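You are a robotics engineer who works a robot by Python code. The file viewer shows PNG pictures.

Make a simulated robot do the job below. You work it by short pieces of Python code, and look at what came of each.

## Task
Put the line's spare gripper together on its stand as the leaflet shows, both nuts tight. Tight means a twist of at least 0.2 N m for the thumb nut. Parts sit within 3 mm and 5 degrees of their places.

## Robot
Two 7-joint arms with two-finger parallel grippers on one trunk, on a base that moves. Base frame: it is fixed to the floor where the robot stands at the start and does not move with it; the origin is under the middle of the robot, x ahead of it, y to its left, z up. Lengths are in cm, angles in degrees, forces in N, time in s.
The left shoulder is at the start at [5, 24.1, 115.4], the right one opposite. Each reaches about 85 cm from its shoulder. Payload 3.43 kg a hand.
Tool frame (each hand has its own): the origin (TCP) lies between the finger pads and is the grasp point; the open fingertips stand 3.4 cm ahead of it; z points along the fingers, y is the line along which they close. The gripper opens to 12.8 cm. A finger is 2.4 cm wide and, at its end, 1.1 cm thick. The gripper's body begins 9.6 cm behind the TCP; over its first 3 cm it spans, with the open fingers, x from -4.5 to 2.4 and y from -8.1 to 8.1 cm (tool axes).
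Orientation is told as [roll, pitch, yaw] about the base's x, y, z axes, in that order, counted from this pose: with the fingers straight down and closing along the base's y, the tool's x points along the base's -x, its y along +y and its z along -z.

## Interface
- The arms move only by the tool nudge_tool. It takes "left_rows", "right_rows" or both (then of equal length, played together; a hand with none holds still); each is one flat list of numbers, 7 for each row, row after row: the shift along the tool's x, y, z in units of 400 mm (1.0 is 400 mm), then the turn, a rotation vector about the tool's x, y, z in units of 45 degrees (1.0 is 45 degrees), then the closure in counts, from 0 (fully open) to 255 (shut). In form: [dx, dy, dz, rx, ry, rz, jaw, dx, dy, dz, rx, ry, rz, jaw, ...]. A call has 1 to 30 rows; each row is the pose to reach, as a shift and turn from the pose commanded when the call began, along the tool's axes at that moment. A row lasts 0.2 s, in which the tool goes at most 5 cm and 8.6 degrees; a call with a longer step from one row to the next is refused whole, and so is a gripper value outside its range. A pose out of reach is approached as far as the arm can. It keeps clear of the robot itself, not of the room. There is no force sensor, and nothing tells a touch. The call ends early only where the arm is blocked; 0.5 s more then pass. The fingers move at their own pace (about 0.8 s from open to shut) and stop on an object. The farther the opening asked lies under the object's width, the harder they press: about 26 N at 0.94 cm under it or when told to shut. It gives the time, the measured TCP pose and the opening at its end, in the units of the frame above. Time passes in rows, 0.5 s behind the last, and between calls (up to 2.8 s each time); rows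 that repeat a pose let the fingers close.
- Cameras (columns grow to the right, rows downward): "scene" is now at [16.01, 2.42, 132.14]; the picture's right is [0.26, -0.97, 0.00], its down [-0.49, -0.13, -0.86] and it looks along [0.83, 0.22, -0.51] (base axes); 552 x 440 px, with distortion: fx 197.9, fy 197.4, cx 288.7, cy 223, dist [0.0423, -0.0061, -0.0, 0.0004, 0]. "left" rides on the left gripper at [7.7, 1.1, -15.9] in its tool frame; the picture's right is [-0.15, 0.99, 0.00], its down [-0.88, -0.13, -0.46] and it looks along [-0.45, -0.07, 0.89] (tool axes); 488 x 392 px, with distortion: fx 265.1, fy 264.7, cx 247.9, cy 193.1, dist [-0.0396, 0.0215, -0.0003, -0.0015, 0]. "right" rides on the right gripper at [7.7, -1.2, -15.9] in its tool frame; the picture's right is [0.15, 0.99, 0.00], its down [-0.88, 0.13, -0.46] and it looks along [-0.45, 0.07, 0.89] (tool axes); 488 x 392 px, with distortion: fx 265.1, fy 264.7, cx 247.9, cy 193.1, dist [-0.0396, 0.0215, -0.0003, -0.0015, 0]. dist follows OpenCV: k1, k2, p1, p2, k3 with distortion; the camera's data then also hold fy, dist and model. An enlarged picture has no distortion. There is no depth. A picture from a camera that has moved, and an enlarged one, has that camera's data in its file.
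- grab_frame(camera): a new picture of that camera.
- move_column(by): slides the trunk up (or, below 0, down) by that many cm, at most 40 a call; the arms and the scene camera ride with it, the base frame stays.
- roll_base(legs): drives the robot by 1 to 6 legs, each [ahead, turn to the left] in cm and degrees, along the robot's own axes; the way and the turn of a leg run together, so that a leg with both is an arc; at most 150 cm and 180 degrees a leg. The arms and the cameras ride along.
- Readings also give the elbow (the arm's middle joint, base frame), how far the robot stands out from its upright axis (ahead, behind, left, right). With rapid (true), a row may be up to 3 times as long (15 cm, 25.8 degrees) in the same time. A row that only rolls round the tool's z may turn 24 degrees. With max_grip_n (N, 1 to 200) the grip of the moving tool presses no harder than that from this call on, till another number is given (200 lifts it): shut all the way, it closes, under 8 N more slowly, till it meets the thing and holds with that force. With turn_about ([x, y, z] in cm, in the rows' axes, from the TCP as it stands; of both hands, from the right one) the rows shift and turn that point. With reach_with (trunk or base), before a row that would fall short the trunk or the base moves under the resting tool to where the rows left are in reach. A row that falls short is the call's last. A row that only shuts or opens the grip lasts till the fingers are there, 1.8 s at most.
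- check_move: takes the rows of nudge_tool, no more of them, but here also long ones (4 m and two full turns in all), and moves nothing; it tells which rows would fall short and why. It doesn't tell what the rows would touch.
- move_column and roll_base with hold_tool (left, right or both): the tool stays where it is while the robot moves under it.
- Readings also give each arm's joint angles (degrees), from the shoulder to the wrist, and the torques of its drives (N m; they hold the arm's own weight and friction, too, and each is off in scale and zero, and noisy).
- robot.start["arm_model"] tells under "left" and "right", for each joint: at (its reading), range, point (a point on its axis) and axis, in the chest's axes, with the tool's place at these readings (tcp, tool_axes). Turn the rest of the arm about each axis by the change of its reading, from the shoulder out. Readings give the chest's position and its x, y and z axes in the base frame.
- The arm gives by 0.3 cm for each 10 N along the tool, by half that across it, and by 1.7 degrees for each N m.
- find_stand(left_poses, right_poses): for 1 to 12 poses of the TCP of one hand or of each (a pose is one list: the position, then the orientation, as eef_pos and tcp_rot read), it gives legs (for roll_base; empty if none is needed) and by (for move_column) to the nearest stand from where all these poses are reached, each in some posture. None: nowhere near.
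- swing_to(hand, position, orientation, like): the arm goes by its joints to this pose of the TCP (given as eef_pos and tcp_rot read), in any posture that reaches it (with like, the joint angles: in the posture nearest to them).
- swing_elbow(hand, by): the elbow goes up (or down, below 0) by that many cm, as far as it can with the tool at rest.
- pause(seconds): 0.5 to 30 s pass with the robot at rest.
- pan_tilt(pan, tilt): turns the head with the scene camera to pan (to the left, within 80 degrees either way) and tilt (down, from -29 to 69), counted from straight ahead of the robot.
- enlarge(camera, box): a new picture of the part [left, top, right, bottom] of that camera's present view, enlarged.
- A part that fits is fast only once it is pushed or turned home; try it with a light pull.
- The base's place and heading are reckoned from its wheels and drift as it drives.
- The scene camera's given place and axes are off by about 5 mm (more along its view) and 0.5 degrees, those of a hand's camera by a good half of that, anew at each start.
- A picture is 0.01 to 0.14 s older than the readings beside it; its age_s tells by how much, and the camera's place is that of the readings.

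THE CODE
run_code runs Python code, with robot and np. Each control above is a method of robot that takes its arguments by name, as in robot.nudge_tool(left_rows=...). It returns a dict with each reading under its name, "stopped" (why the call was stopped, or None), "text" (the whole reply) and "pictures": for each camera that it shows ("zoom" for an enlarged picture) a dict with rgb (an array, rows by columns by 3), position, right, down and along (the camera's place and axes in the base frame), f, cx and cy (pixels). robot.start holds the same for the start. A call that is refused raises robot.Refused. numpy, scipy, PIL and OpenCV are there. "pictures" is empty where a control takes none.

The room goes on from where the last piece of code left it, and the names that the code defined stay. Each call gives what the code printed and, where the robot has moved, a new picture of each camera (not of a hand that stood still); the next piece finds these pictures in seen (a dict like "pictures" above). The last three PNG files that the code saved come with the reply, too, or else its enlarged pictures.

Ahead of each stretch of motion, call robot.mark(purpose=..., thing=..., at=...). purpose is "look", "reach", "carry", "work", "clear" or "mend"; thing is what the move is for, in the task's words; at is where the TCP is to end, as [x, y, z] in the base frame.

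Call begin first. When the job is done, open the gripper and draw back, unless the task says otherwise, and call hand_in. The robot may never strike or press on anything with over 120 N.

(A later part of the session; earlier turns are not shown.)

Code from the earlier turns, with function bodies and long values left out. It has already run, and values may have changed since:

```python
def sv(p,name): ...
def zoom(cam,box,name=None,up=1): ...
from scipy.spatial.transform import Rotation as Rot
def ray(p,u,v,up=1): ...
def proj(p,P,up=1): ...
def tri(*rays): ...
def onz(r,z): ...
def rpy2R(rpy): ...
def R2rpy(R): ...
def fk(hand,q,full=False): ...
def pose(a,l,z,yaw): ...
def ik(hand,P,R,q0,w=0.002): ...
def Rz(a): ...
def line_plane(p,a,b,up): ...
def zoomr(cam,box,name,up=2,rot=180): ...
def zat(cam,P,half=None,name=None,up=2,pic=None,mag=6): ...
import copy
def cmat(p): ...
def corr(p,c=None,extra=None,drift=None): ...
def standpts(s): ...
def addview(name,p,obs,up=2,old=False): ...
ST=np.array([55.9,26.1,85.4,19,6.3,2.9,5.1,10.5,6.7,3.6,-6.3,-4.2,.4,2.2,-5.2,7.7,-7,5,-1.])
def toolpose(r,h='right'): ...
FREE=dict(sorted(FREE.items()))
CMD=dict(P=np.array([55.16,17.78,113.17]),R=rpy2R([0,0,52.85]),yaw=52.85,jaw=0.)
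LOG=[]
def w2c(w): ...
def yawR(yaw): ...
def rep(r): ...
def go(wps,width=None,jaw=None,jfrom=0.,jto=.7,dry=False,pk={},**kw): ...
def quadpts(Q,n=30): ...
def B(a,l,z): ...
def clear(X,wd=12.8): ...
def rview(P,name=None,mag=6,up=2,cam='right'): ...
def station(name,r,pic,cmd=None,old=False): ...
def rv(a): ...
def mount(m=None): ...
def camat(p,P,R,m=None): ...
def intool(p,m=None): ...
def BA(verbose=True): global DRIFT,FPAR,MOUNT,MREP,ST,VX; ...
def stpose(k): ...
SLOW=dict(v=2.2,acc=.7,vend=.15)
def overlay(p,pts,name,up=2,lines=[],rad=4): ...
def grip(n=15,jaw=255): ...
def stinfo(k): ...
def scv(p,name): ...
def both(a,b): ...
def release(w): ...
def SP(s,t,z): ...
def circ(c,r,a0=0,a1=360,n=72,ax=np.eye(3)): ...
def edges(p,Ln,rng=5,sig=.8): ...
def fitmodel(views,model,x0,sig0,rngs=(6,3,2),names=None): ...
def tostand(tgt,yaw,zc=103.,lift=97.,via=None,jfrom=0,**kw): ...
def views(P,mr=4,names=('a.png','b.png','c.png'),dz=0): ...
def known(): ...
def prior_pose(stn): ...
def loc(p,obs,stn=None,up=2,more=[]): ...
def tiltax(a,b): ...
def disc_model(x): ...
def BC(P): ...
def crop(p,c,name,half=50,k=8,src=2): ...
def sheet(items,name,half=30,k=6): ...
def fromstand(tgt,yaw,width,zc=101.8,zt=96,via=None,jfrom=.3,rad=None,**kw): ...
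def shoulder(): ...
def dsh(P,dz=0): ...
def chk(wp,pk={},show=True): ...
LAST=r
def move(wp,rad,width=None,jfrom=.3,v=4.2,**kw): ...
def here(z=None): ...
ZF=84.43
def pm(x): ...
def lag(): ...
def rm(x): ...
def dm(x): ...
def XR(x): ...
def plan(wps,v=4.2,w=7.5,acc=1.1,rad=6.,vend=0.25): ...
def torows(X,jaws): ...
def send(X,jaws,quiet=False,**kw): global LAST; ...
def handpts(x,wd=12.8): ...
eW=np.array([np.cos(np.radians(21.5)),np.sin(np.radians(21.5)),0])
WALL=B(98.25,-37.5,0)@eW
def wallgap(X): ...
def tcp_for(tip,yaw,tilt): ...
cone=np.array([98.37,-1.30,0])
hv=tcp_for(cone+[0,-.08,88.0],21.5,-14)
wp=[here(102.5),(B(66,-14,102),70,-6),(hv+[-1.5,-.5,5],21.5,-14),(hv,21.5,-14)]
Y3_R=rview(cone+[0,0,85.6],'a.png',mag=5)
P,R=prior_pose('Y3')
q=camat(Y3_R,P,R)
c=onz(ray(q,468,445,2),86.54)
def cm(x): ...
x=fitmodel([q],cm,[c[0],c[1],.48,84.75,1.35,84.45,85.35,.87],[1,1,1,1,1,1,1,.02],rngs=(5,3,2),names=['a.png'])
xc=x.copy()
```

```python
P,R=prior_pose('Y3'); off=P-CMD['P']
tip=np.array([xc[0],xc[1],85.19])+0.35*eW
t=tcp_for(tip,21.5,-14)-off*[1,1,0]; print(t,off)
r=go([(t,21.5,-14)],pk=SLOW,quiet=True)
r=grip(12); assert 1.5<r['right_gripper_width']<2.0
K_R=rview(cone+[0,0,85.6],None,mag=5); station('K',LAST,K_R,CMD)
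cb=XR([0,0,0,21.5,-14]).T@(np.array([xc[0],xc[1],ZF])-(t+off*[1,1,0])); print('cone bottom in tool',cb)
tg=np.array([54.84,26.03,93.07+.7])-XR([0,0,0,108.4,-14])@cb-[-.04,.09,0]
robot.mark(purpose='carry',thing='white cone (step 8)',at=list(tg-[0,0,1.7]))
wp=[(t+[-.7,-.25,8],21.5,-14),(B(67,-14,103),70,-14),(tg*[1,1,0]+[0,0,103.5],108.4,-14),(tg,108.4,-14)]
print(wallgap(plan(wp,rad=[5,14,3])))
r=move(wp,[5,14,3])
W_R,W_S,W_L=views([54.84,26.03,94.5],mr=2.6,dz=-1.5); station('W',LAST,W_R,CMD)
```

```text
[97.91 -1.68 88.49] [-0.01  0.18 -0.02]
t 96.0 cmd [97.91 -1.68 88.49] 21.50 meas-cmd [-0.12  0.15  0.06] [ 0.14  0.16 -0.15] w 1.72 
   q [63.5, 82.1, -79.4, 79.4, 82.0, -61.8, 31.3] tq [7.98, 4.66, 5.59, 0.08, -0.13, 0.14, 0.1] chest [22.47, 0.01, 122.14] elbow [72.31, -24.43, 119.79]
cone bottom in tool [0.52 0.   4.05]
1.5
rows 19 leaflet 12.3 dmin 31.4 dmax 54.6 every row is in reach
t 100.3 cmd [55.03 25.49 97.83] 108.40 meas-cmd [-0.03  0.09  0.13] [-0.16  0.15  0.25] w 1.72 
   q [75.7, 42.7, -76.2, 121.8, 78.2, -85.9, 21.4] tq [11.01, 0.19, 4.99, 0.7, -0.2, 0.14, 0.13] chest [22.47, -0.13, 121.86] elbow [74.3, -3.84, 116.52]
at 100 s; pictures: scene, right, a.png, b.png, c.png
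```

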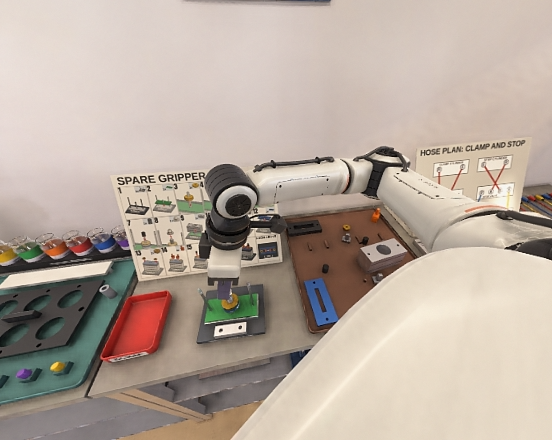

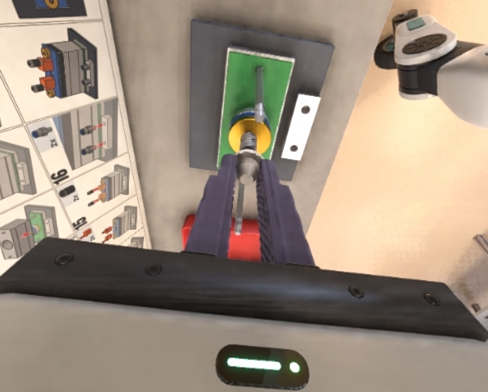

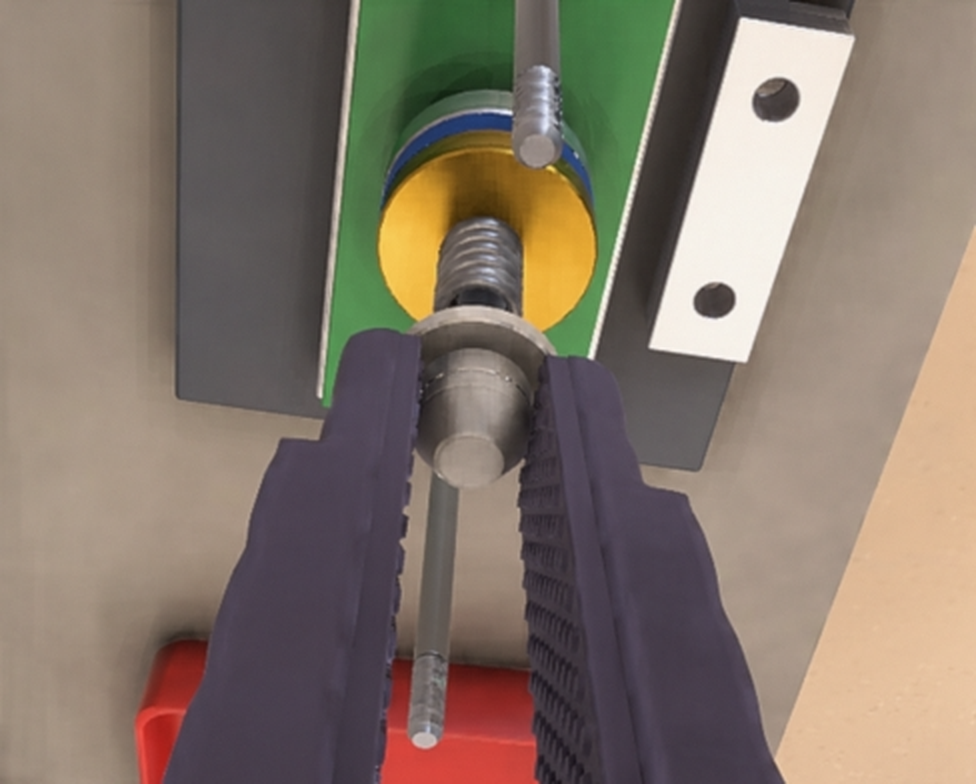

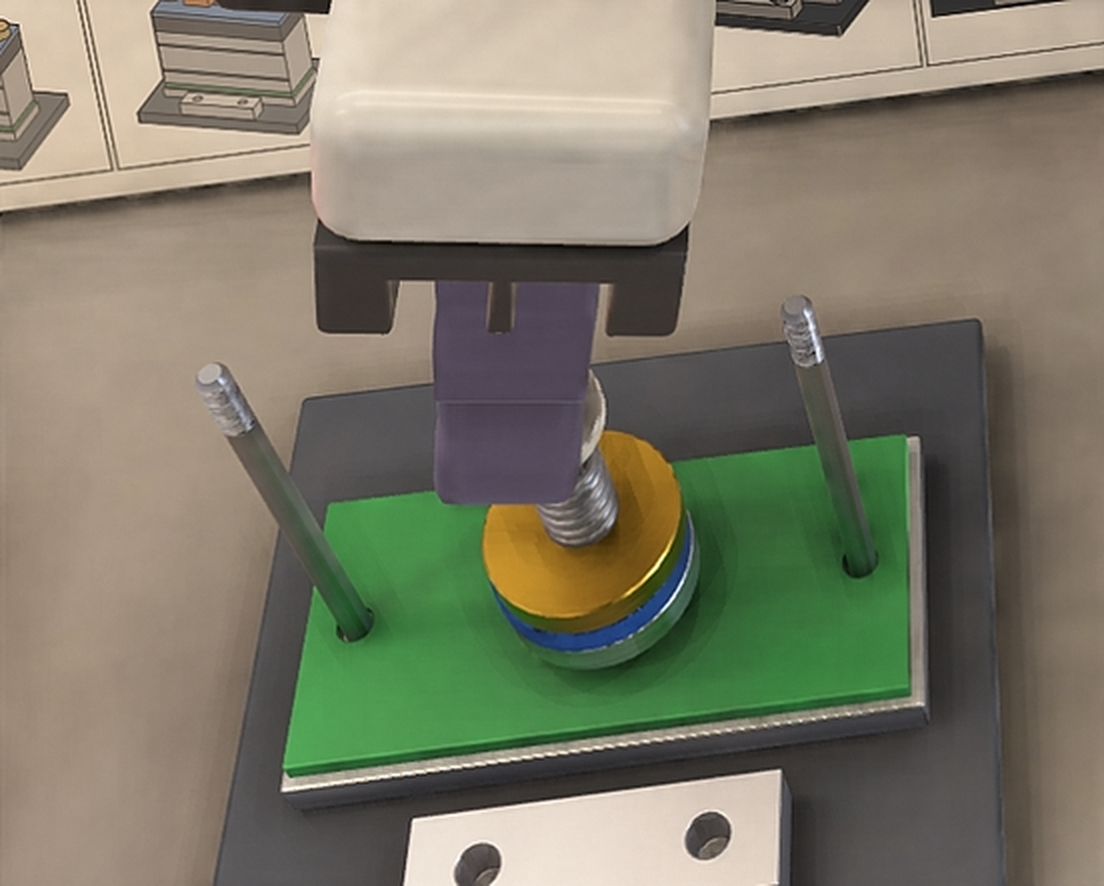

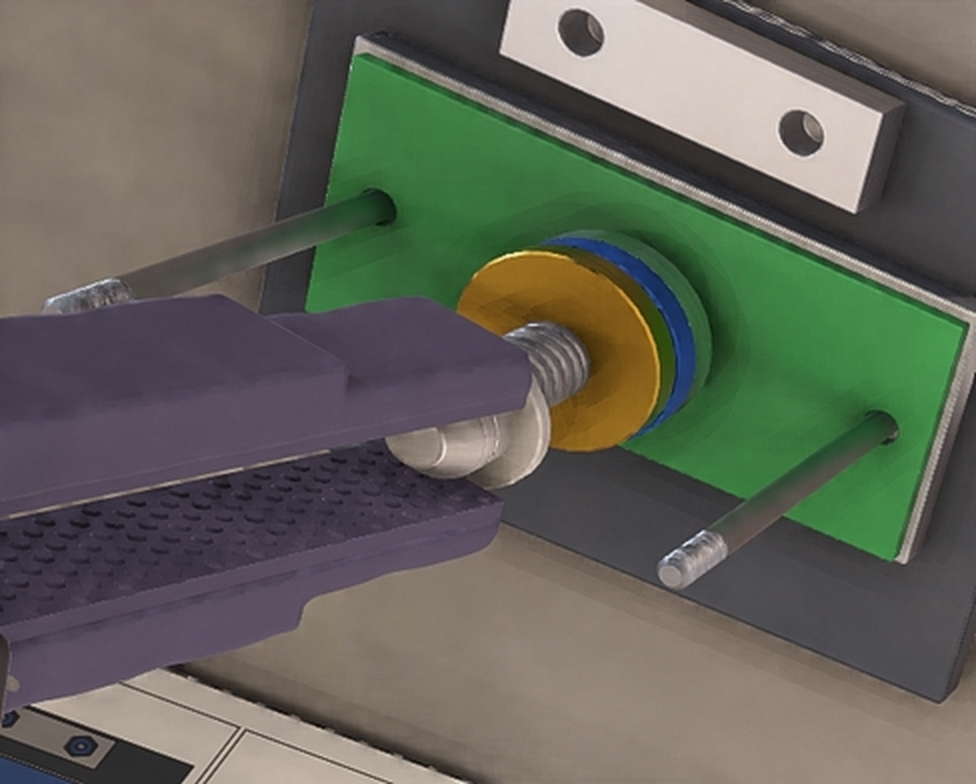

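```python
qR=loc(W_R,{'rodR':(538,149),'rodL':(424,740),'blkFR':(854,35),'blkBR':(739,17),'holeR':(776,99),'holeL':(715,300),'blkFL':(747,362),'blkBL':(649,348)},'W')
qS=loc(W_S,{'rodL':(210,372),'rodR':(796,304),'plFL':(281,793),'plBR':(919,437),'plFR':(923,706),'blkBL':(412,820),'blkBR':(780,771),'holeR':(708,835)})
qL=loc(W_L,{'rodL':(672,572),'blkBL':(856,212),'blkFL':(884,114),'holeL':(801,132),'blkBR':(499,53),'holeR':(580,32),'plFR':(356,37)})
def cm(x):
    A=tiltax(x[3],x[4]); z=lambda h:x[:3]+A[:,2]*h
    return [[circ(z(2.11),.5,n=30,ax=A),circ(z(.37),1.39,-110,-35,n=20,ax=A),circ(z(.08),1.39,-115,-30,n=20,ax=A)],
            [circ(z(.08),1.39,-115,-65,n=14,ax=A),circ(z(.37),1.39,-65,-25,n=8,ax=A)],
            [circ(z(2.11),.5,40,160,n=16,ax=A),circ(z(.37),1.39,70,150,n=16,ax=A),circ(z(.08),1.39,105,165,n=16,ax=A)]]
P,R=stpose('W'); c0=tri(ray(qR,469,460,2),ray(qL,416,443,2))[0]-[0,0,2.11]; print(c0,P+R@cb)
x=fitmodel([qR,qS,qL],cm,[*(P+R@cb),0,0],[1,1,1,2,2],rngs=(5,3,2),names=['a.png','b.png','c.png'])
print('offset',x[:3]-standpts(ST)['mid'],'in tool',R.T@(x[:3]-P))
```

```text
right loc [ 0.02 -0.04 -0.04 -0.02  0.03 -0.03] res [-0.3 -0.1  0.3 -0.1  0.5  0.3  0.6 -0.1 -0.1  0.  -0.3 -0.  -0.6 -0.  -0.1 -0.1]
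W true [55.   25.61 97.84] true-cmd [-0.02  0.12  0.01] [-0.14  0.16  0.16]
scene loc [-0.02  0.1  -0.01  0.14 -0.01 -0.02] res [-0.3  0.7 -0.   0.5 -0.4 -1.1 -0.1  0.3  0.3 -0.3 -0.1 -0.2  0.6 -0.6  0.1  0.5]
left loc [-0.02  0.07  0.04 -0.01  0.08  0.11] res [-0.1  0.7 -0.5  0.1 -0.8 -0.4  0.   0.1  0.3 -0.4  0.5  0.1  0.4 -0.1]
[54.84 26.26 93.73] [54.84 26.05 93.78]
fit [54.79 26.14 93.6  -1.12  3.1 ] med px 0.34 n 81
offset [-0.05  0.11  0.53] in tool [0.47 0.02 4.25]
at 100 s; pictures: a.png, b.png, c.png
```

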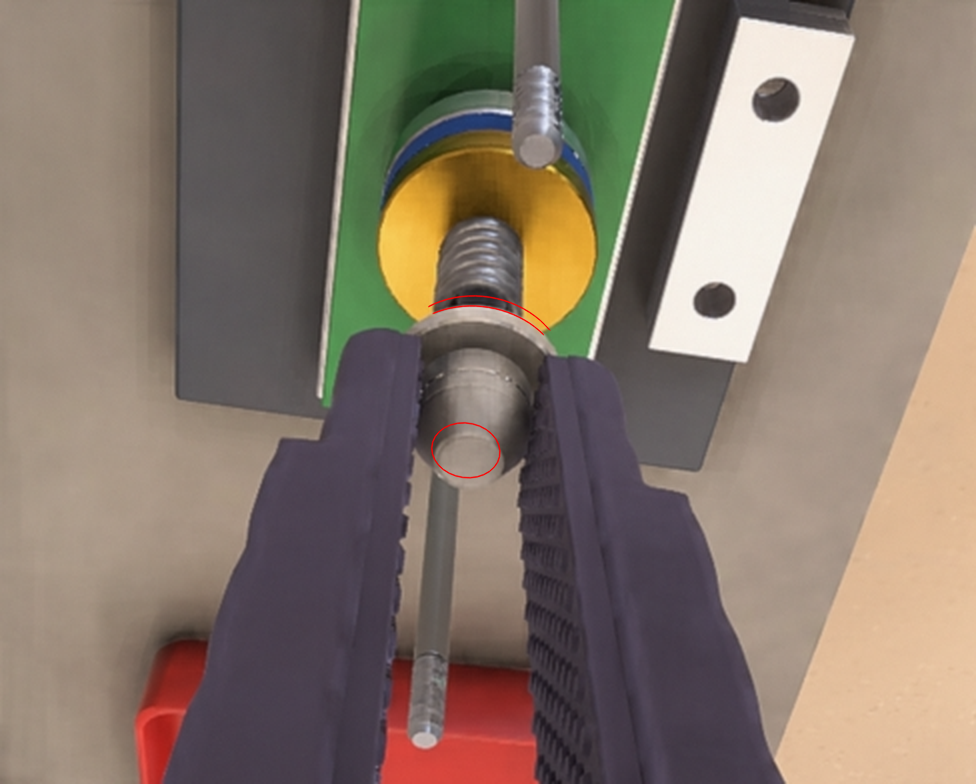

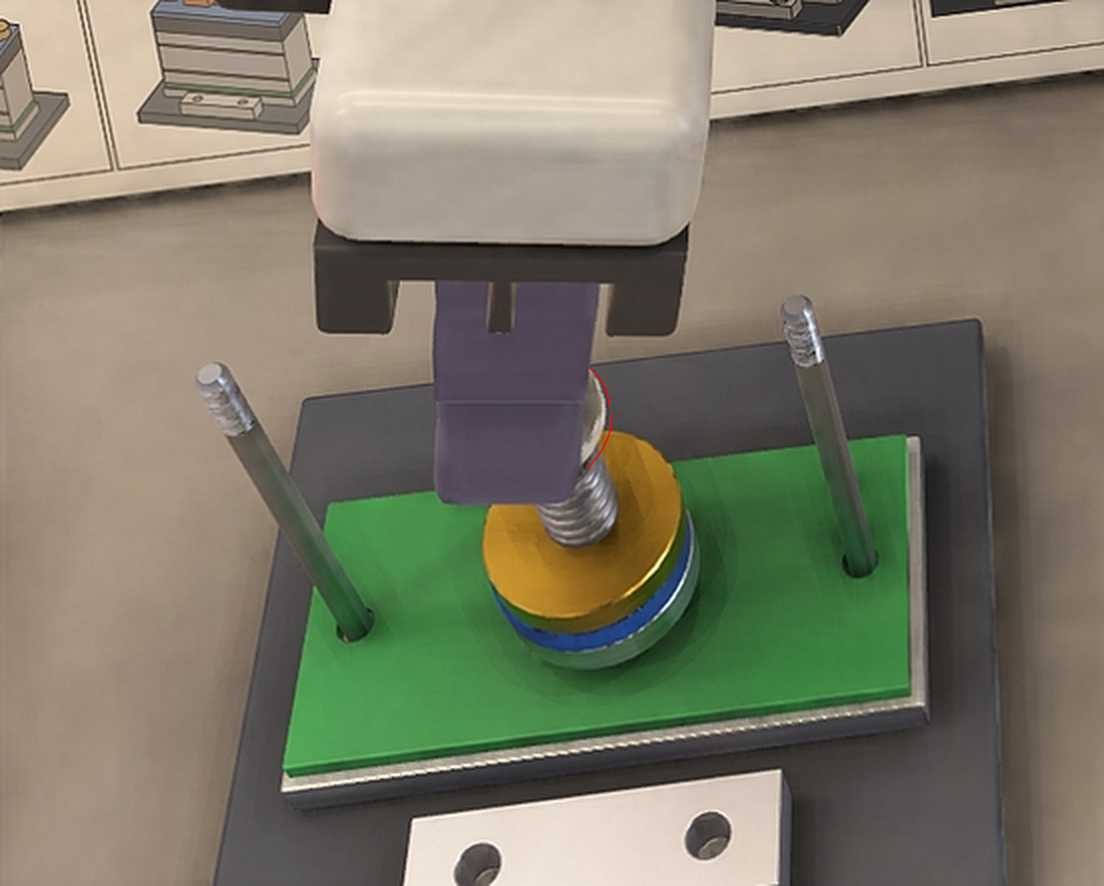

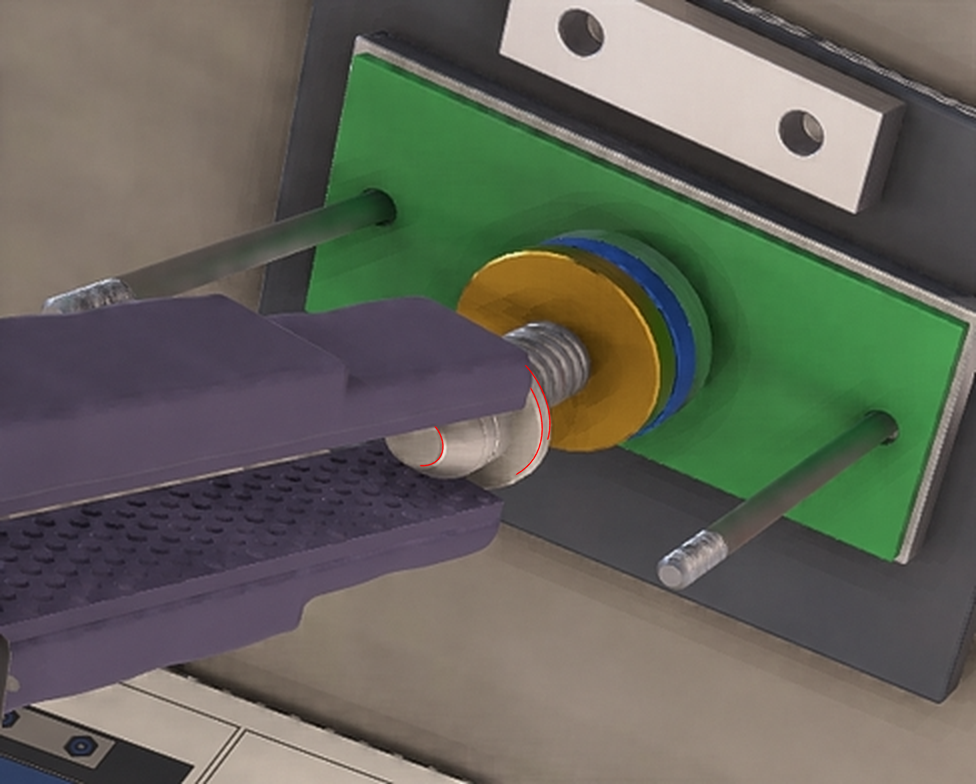

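```python
W_R2=rview(c0+[0,0,1],None,mag=6); q2=qR['mk'](W_R2)
x=fitmodel([q2,qS,qL],cm,[*c0,0,0],[1,1,1,2,2],rngs=(4,3,2),names=['a.png',None,'c.png'])
print('offset',x[:3]-standpts(ST)['mid'],'in tool',R.T@(x[:3]-P))
```

```text
fit [54.79 26.22 93.76 -0.62  0.91] med px 0.27 n 117
offset [-0.06  0.19  0.69] in tool [ 0.36 -0.    4.11]
at 100 s; pictures: a.png, c.png
```

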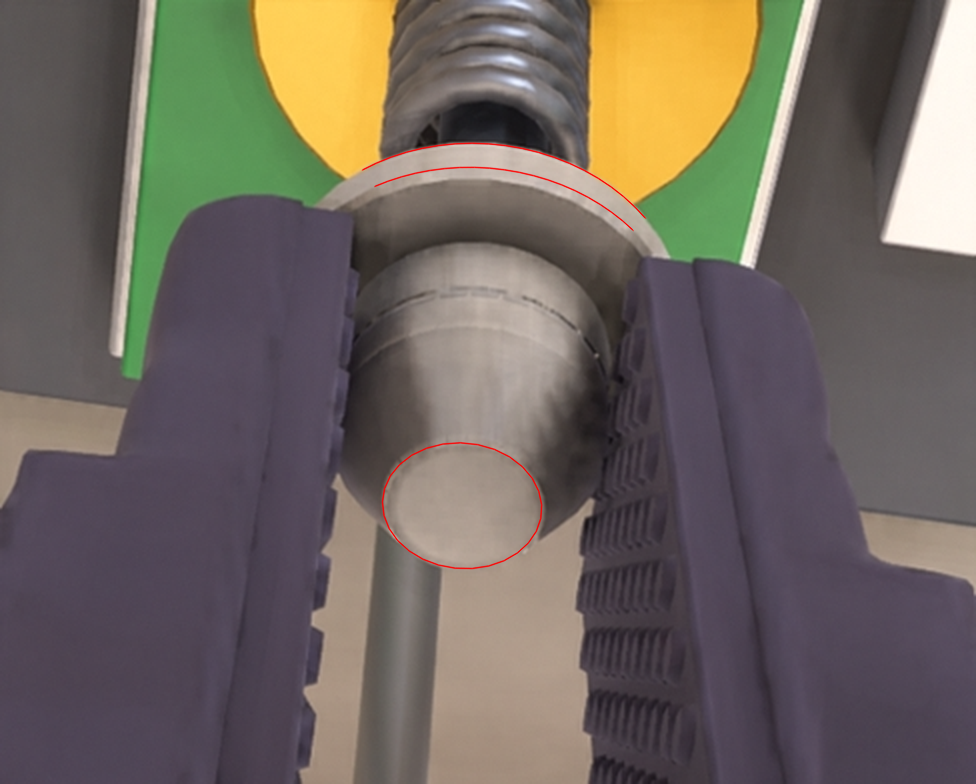

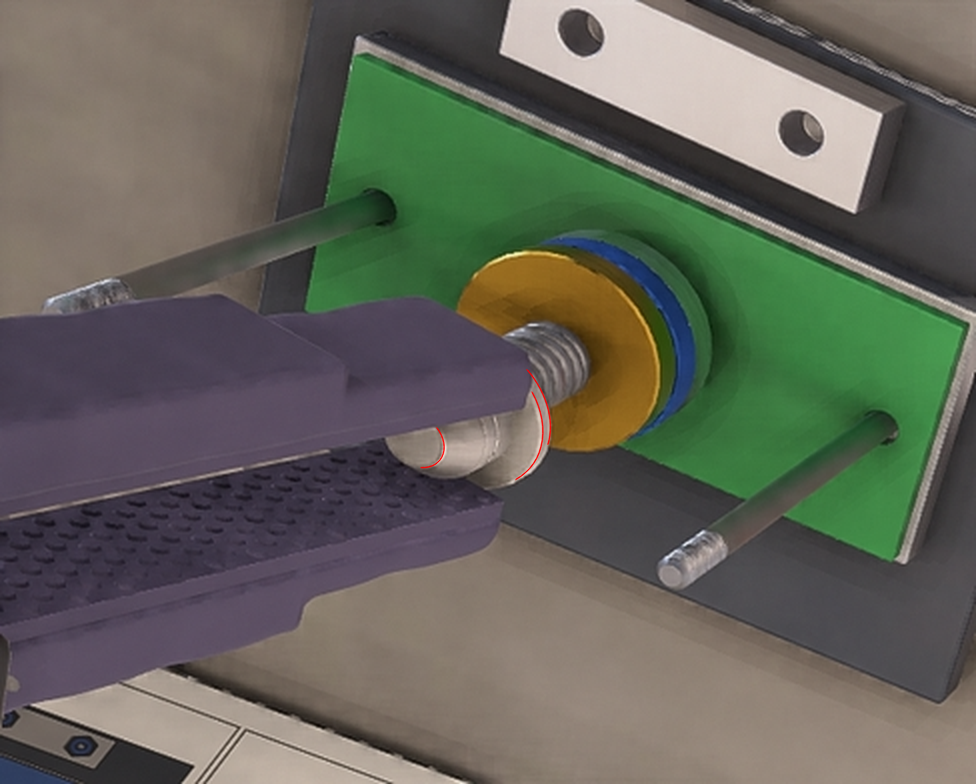

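```python
c=CMD['P']+[.05,-.19,0]
r=go([(c-[0,0,.3],108.4),(c-[0,0,1.7],108.4)],pk=dict(v=.7,acc=.3,vend=.1,rad=.15))
X_R,X_S,X_L=views([54.84,26.03,93],mr=4,names=('a.png','b.png','c.png')); station('X',LAST,X_R,CMD)
```

```text
t 101.6 cmd [55.08 25.3  96.13] 108.40 meas-cmd [-0.17  0.09  0.34] [-0.03  0.09  0.22] w 1.72 
   q [73.9, 43.2, -77.2, 122.1, 76.0, -84.4, 21.2] tq [8.39, 0.6, 3.47, 0.33, -0.32, 0.15, 0.08] chest [22.44, -0.16, 121.87] elbow [74.4, -4.02, 115.62]
at 102 s; pictures: scene, right, a.png, b.png, c.png
```

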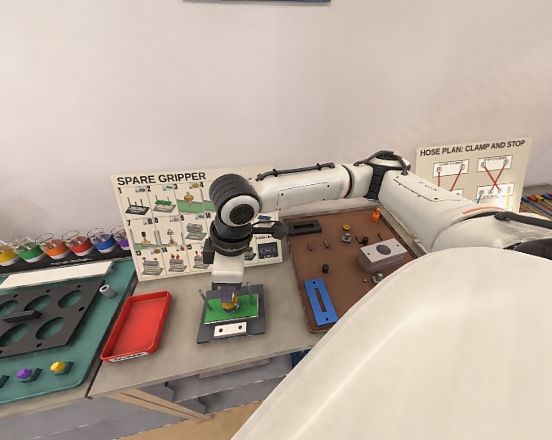

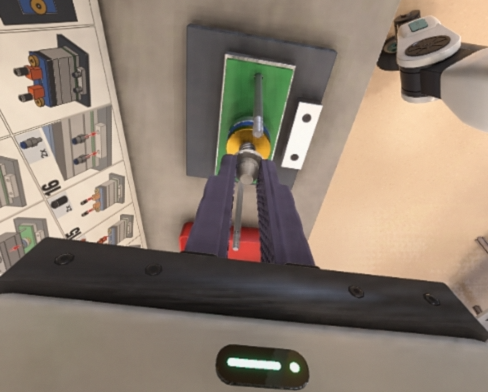

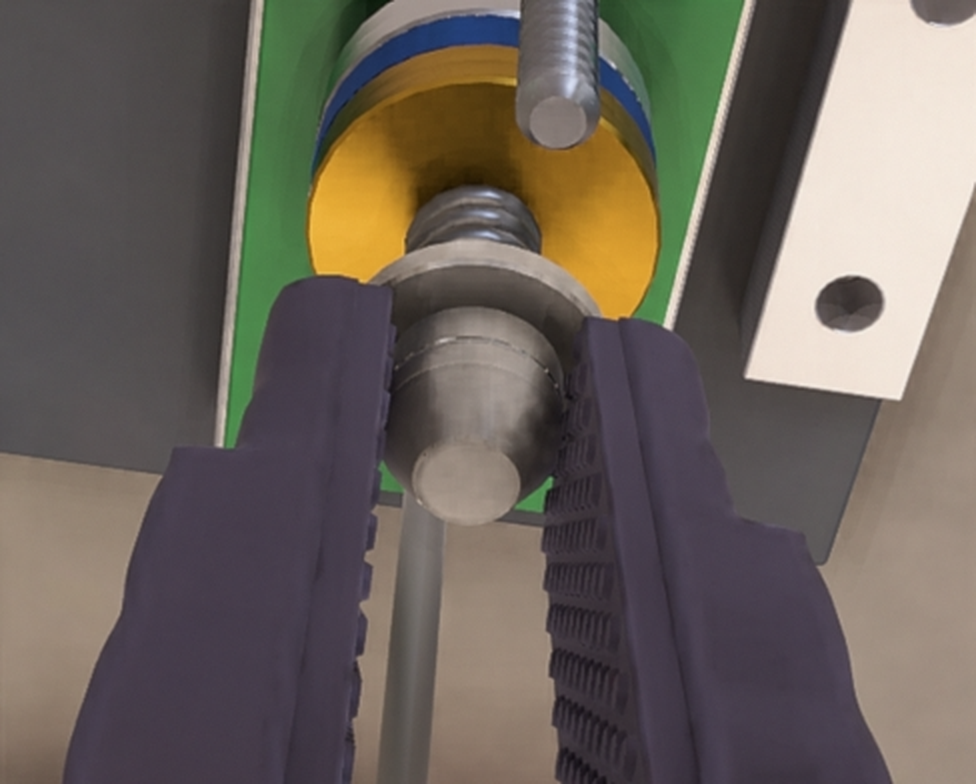

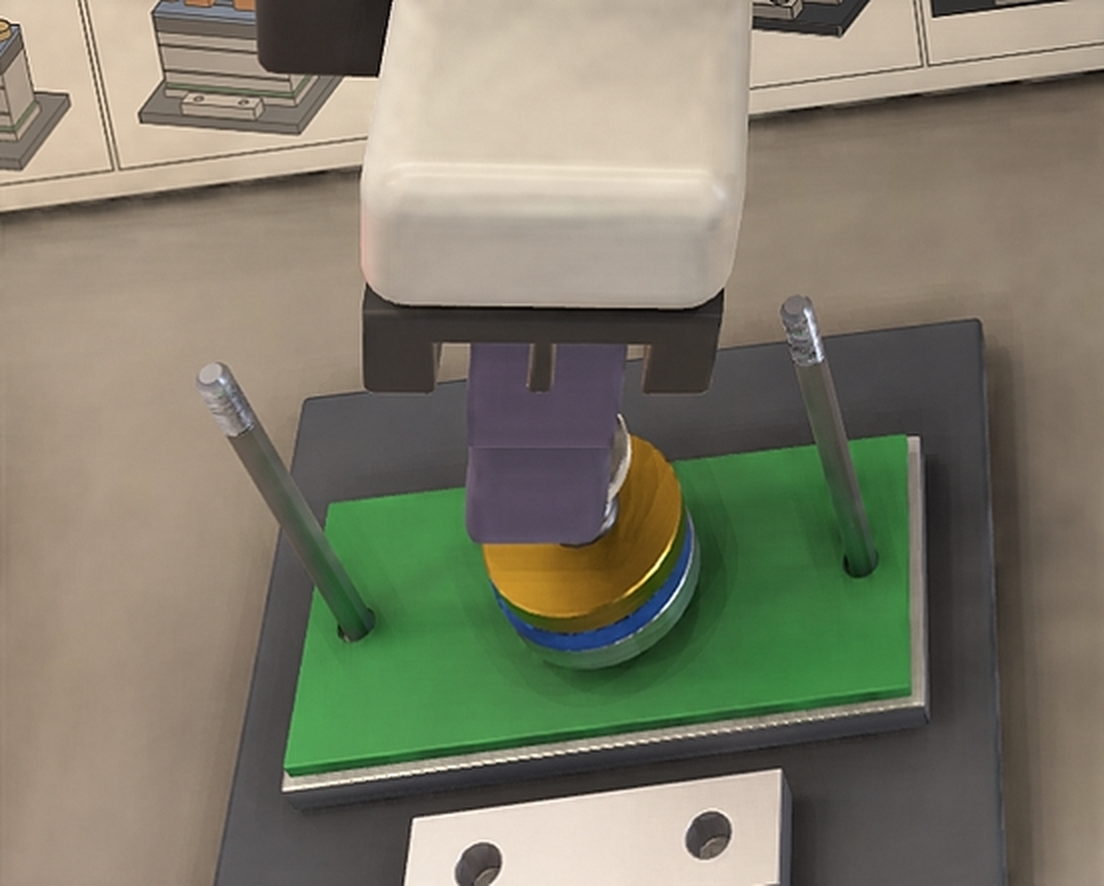

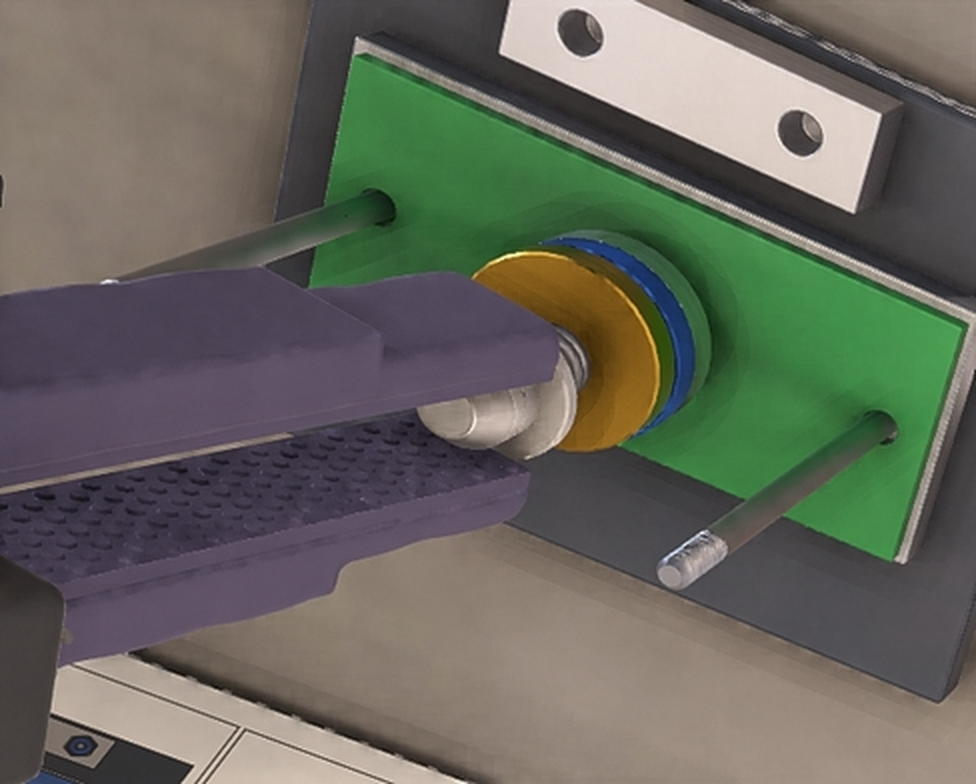

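```python
def letgo(w,up=0.):
    x=np.r_[CMD['P']+[0,0,up],CMD['yaw'],CMD['tilt']]
    if up: send([x],[CMD['jaw']],quiet=True)
    return send([x],[w2c(w)],quiet=True)
robot.mark(purpose='clear',thing='white cone (step 8)',at=[55,25.3,102])
r=letgo(2.9,.22)
hc=(FREE['hoL']+FREE['hoR'])/2; print(hc)
robot.mark(purpose='reach',thing='housing (step 9)',at=[hc[0],hc[1],90.3])
r=move([(CMD['P']*[1,1,0]+[0,0,103],108.4,-14),(B(66,-14,103),114,-4),((hc[0]+.05,hc[1]-.1,101),120.3,0),((hc[0]+.05,hc[1]-.1,96),120.3,0)],[4,12,3],width=7.2,jfrom=.25)
Y4_R=rview(hc,'a.png',mag=2); station('Y4',LAST,Y4_R,CMD); print(prior_pose('Y4')[0])
Y4_S=rview([54.84,26.03,90],'b.png',cam='scene',mag=6)
Y4_L=rview([54.84,26.03,91],'c.png',cam='left',mag=6)
```

```text
[ 78.41 -12.79  90.44]
rows 17 leaflet 13.7 dmin 28.8 dmax 37.5 every row is in reach
t 106.7 cmd [ 78.46 -12.89  96.  ] 120.30 meas-cmd [0.07 0.13 0.04] [-0.19  0.12 -0.  ] w 7.17 
   q [73.4, 114.8, -84.4, 119.9, 91.3, -78.6, -62.1] tq [1.08, 2.26, 5.04, -0.12, -0.12, 0.02, 0.17] chest [22.38, -0.05, 122.23] elbow [61.55, -36.7, 125.59]
[ 78.51 -12.74  96.  ]
at 107 s; pictures: scene, right, a.png, b.png, c.png
```

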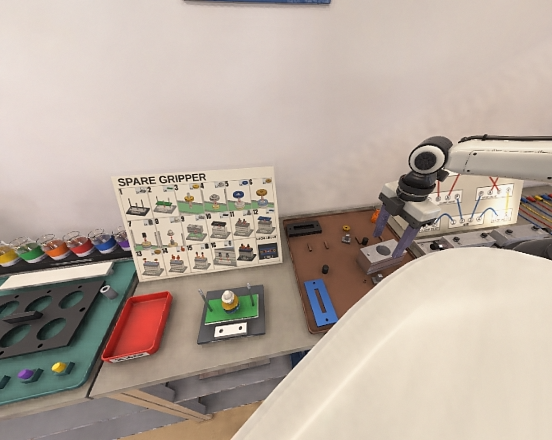

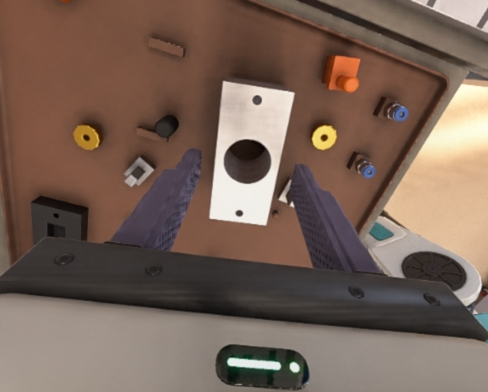

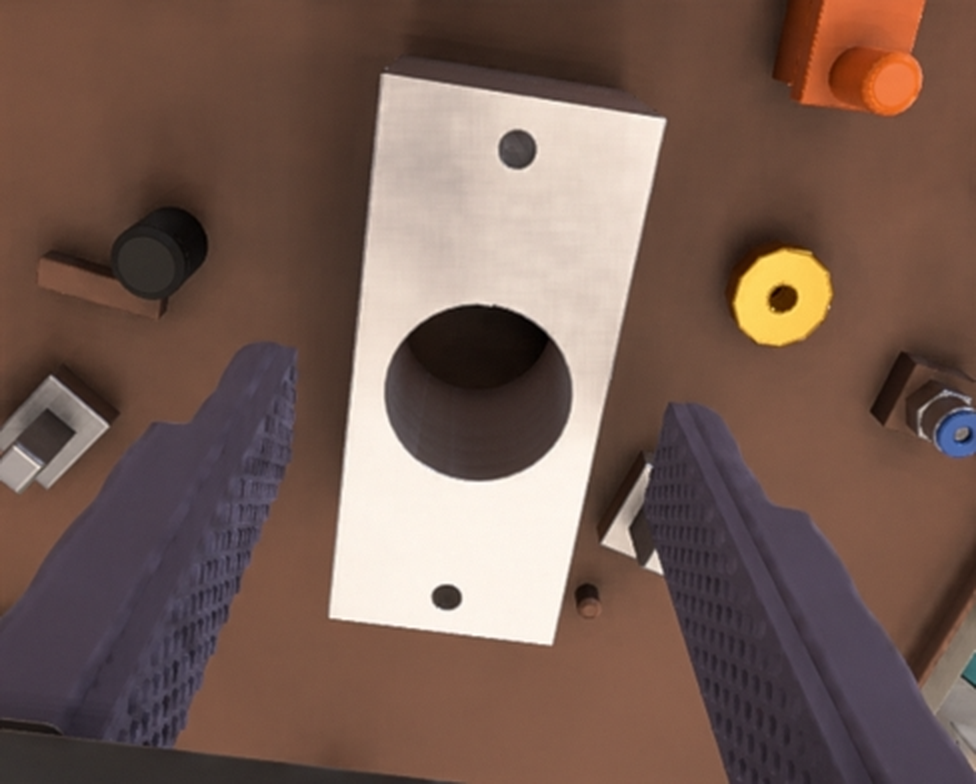

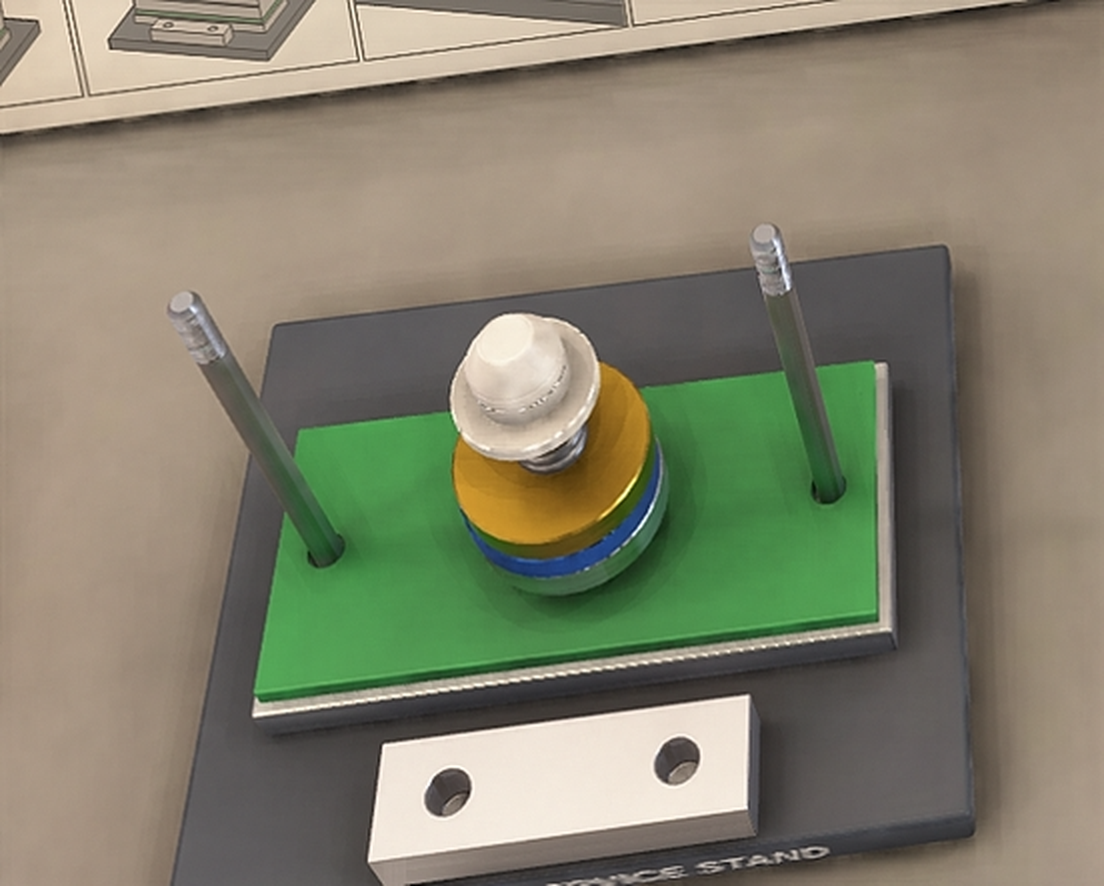

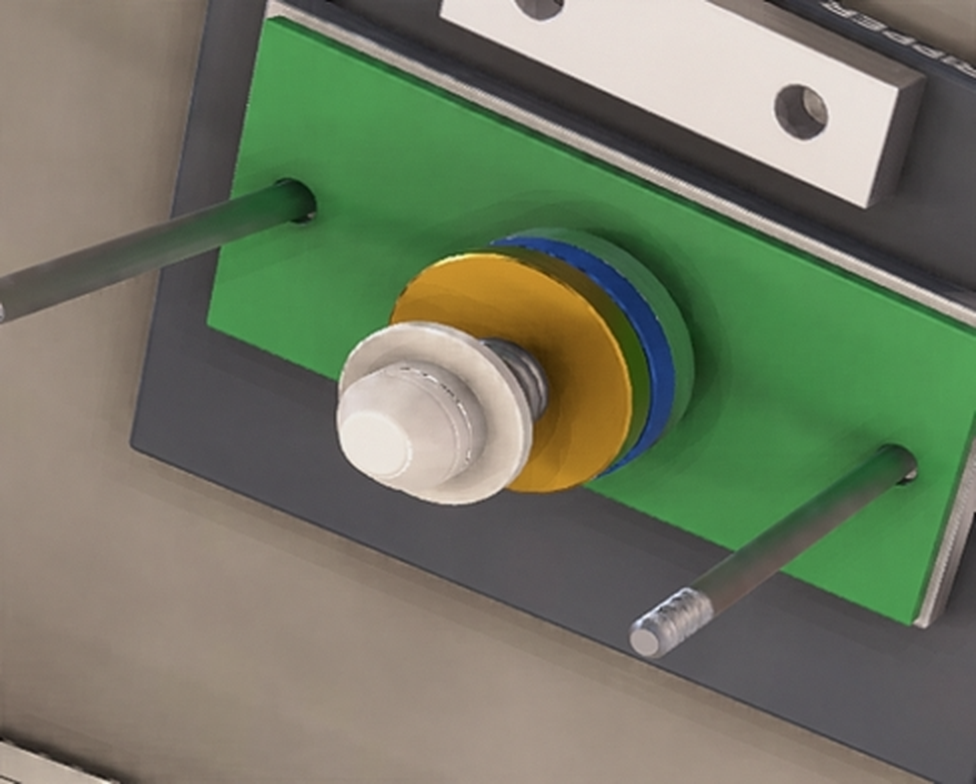

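```python
qS=loc(Y4_S,{'rodL':(181,301),'rodR':(765,233),'blkBL':(383,744),'blkBR':(750,695),'blkFL':(368,863),'holeL':(448,793),'holeR':(677,761)})
qL=loc(Y4_L,{'rodL':(646,641),'blkBL':(866,208),'blkFL':(897,89),'holeL':(801,111),'blkBR':(440,17)})
x=fitmodel([qS,qL],lambda x:[[circ(x[:3]+tiltax(x[3],x[4])[:,2]*.37,1.39,-190,10,n=40,ax=tiltax(x[3],x[4])),circ(x[:3]+tiltax(x[3],x[4])[:,2]*2.11,.5,n=20,ax=tiltax(x[3],x[4]))],[circ(x[:3]+tiltax(x[3],x[4])[:,2]*.37,1.39,60,290,n=40,ax=tiltax(x[3],x[4])),circ(x[:3]+tiltax(x[3],x[4])[:,2]*2.11,.5,n=20,ax=tiltax(x[3],x[4]))]],[54.84,26.03,92.3,0,0],[1,1,1,3,3],rngs=(4,2))
Y4_f2=rview([75.7,-22.9,87],None,mag=5); Y4_sl1=rview(B(79.7,-31,86),None,mag=6); Y4_cap=rview([85.95,-9.35,86],None,mag=6); Y4_fit=rview(B(57.7,-42.8,86.5),None,mag=4)
qR=loc(Y4_R,{'hoR':(517,149),'hoL':(447,597),'hoFR':(666,119),'hoBR':(381,72),'hoFL':(552,645),'hoBL':(329,617),'nut2':(782,298)},'Y4')
P,R=stpose('Y4'); off=P-CMD['P']; a=onz(ray(qR,517,149,2),90.44); b=onz(ray(qR,447,597,2),90.44); print((a+b)/2,np.degrees(np.arctan2(*(a-b)[[0,1]]*[1,-1])))
x=fitmodel([qR],lambda x:[[circ([x[0],x[1],90.44],x[2],n=50),circ(a,x[3],n=20),circ(b,x[3],n=20)]],[78.41,-12.79,2.07,.38],[1,1,1,1],rngs=(4,2))
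r=go([((78.41-off[0],-12.79-off[1],90.3),120.35)],pk=SLOW,quiet=True)
r=grip(25); assert 5.2<r['right_gripper_width']<5.8
robot.mark(purpose='carry',thing='housing (step 9)',at=[54.84,26.03,92.6])
r=move([here(100),(B(66,-14,105.5),113),((54.87,25.93,106),108.4),((54.87,25.93,103.8),108.4)],[6,12,1.5],v=3.6)
W_R=rview([54.84,26.03,103],'a.png',mag=1.5); W_S=rview([54.84,26.03,97],'b.png',cam='scene',mag=4); W_L=rview([54.84,26.03,96],'c.png',cam='left',mag=3); station('W',LAST,W_R,CMD)
```

```text
scene loc [-0.02  0.05  0.05  0.06 -0.02 -0.01] res [ 0.   0.4 -0.   0.2 -0.2  0.3  0.1 -0.1 -0.3 -0.5  0.  -0.2  0.3 -0. ]
left loc [ 0.05  0.03  0.   -0.06  0.03  0.1 ] res [-0.  -0.  -0.3 -0.1  0.6  0.1 -0.1  0.5 -0.1 -0.4]
fit [54.81 26.   92.32 -0.07 -0.47] med px 0.22 n 98
right loc [-0.06 -0.05 -0.06 -0.06  0.03 -0.07] res [-0.5 -0.2 -0.5 -0.   0.3  0.1  0.5  0.8  0.1 -0.8 -0.5 -0.3  0.8  0.2]
Y4 true [ 78.45 -12.79  95.93] true-cmd [-0.01  0.1  -0.07] [-0.23  0.17 -0.09]
[ 78.39 -12.8   90.44] 30.39023523131683
fit [ 78.39 -12.79   2.05   0.37] med px 0.21 n 90
t 109.3 cmd [ 78.42 -12.89  90.3 ] 120.35 meas-cmd [-0.04  0.18 -0.07] [-0.14  0.04 -0.05] w 5.57 
   q [69.4, 111.7, -92.5, 118.1, 86.3, -67.5, -60.4] tq [1.5, 2.87, 4.85, 0.02, 0.14, -0.3, 0.12] chest [22.39, -0.05, 122.23] elbow [62.56, -35.84, 125.35]
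rows 19 leaflet 15.8 dmin 29.0 dmax 38.5 every row is in reach
t 113.7 cmd [ 54.87  25.93 103.8 ] 108.40 meas-cmd [-0.03  0.2   0.02] [-0.22  0.03  0.2 ] w 5.57 
   q [90.4, 31.3, -80.1, 109.4, 93.9, -99.5, 22.7] tq [15.92, 0.0, 7.9, -0.57, 0.05, -0.07, 0.13] chest [22.53, -0.12, 121.85] elbow [72.56, 2.58, 122.21]
at 114 s; pictures: scene, right, a.png, b.png, c.png
```

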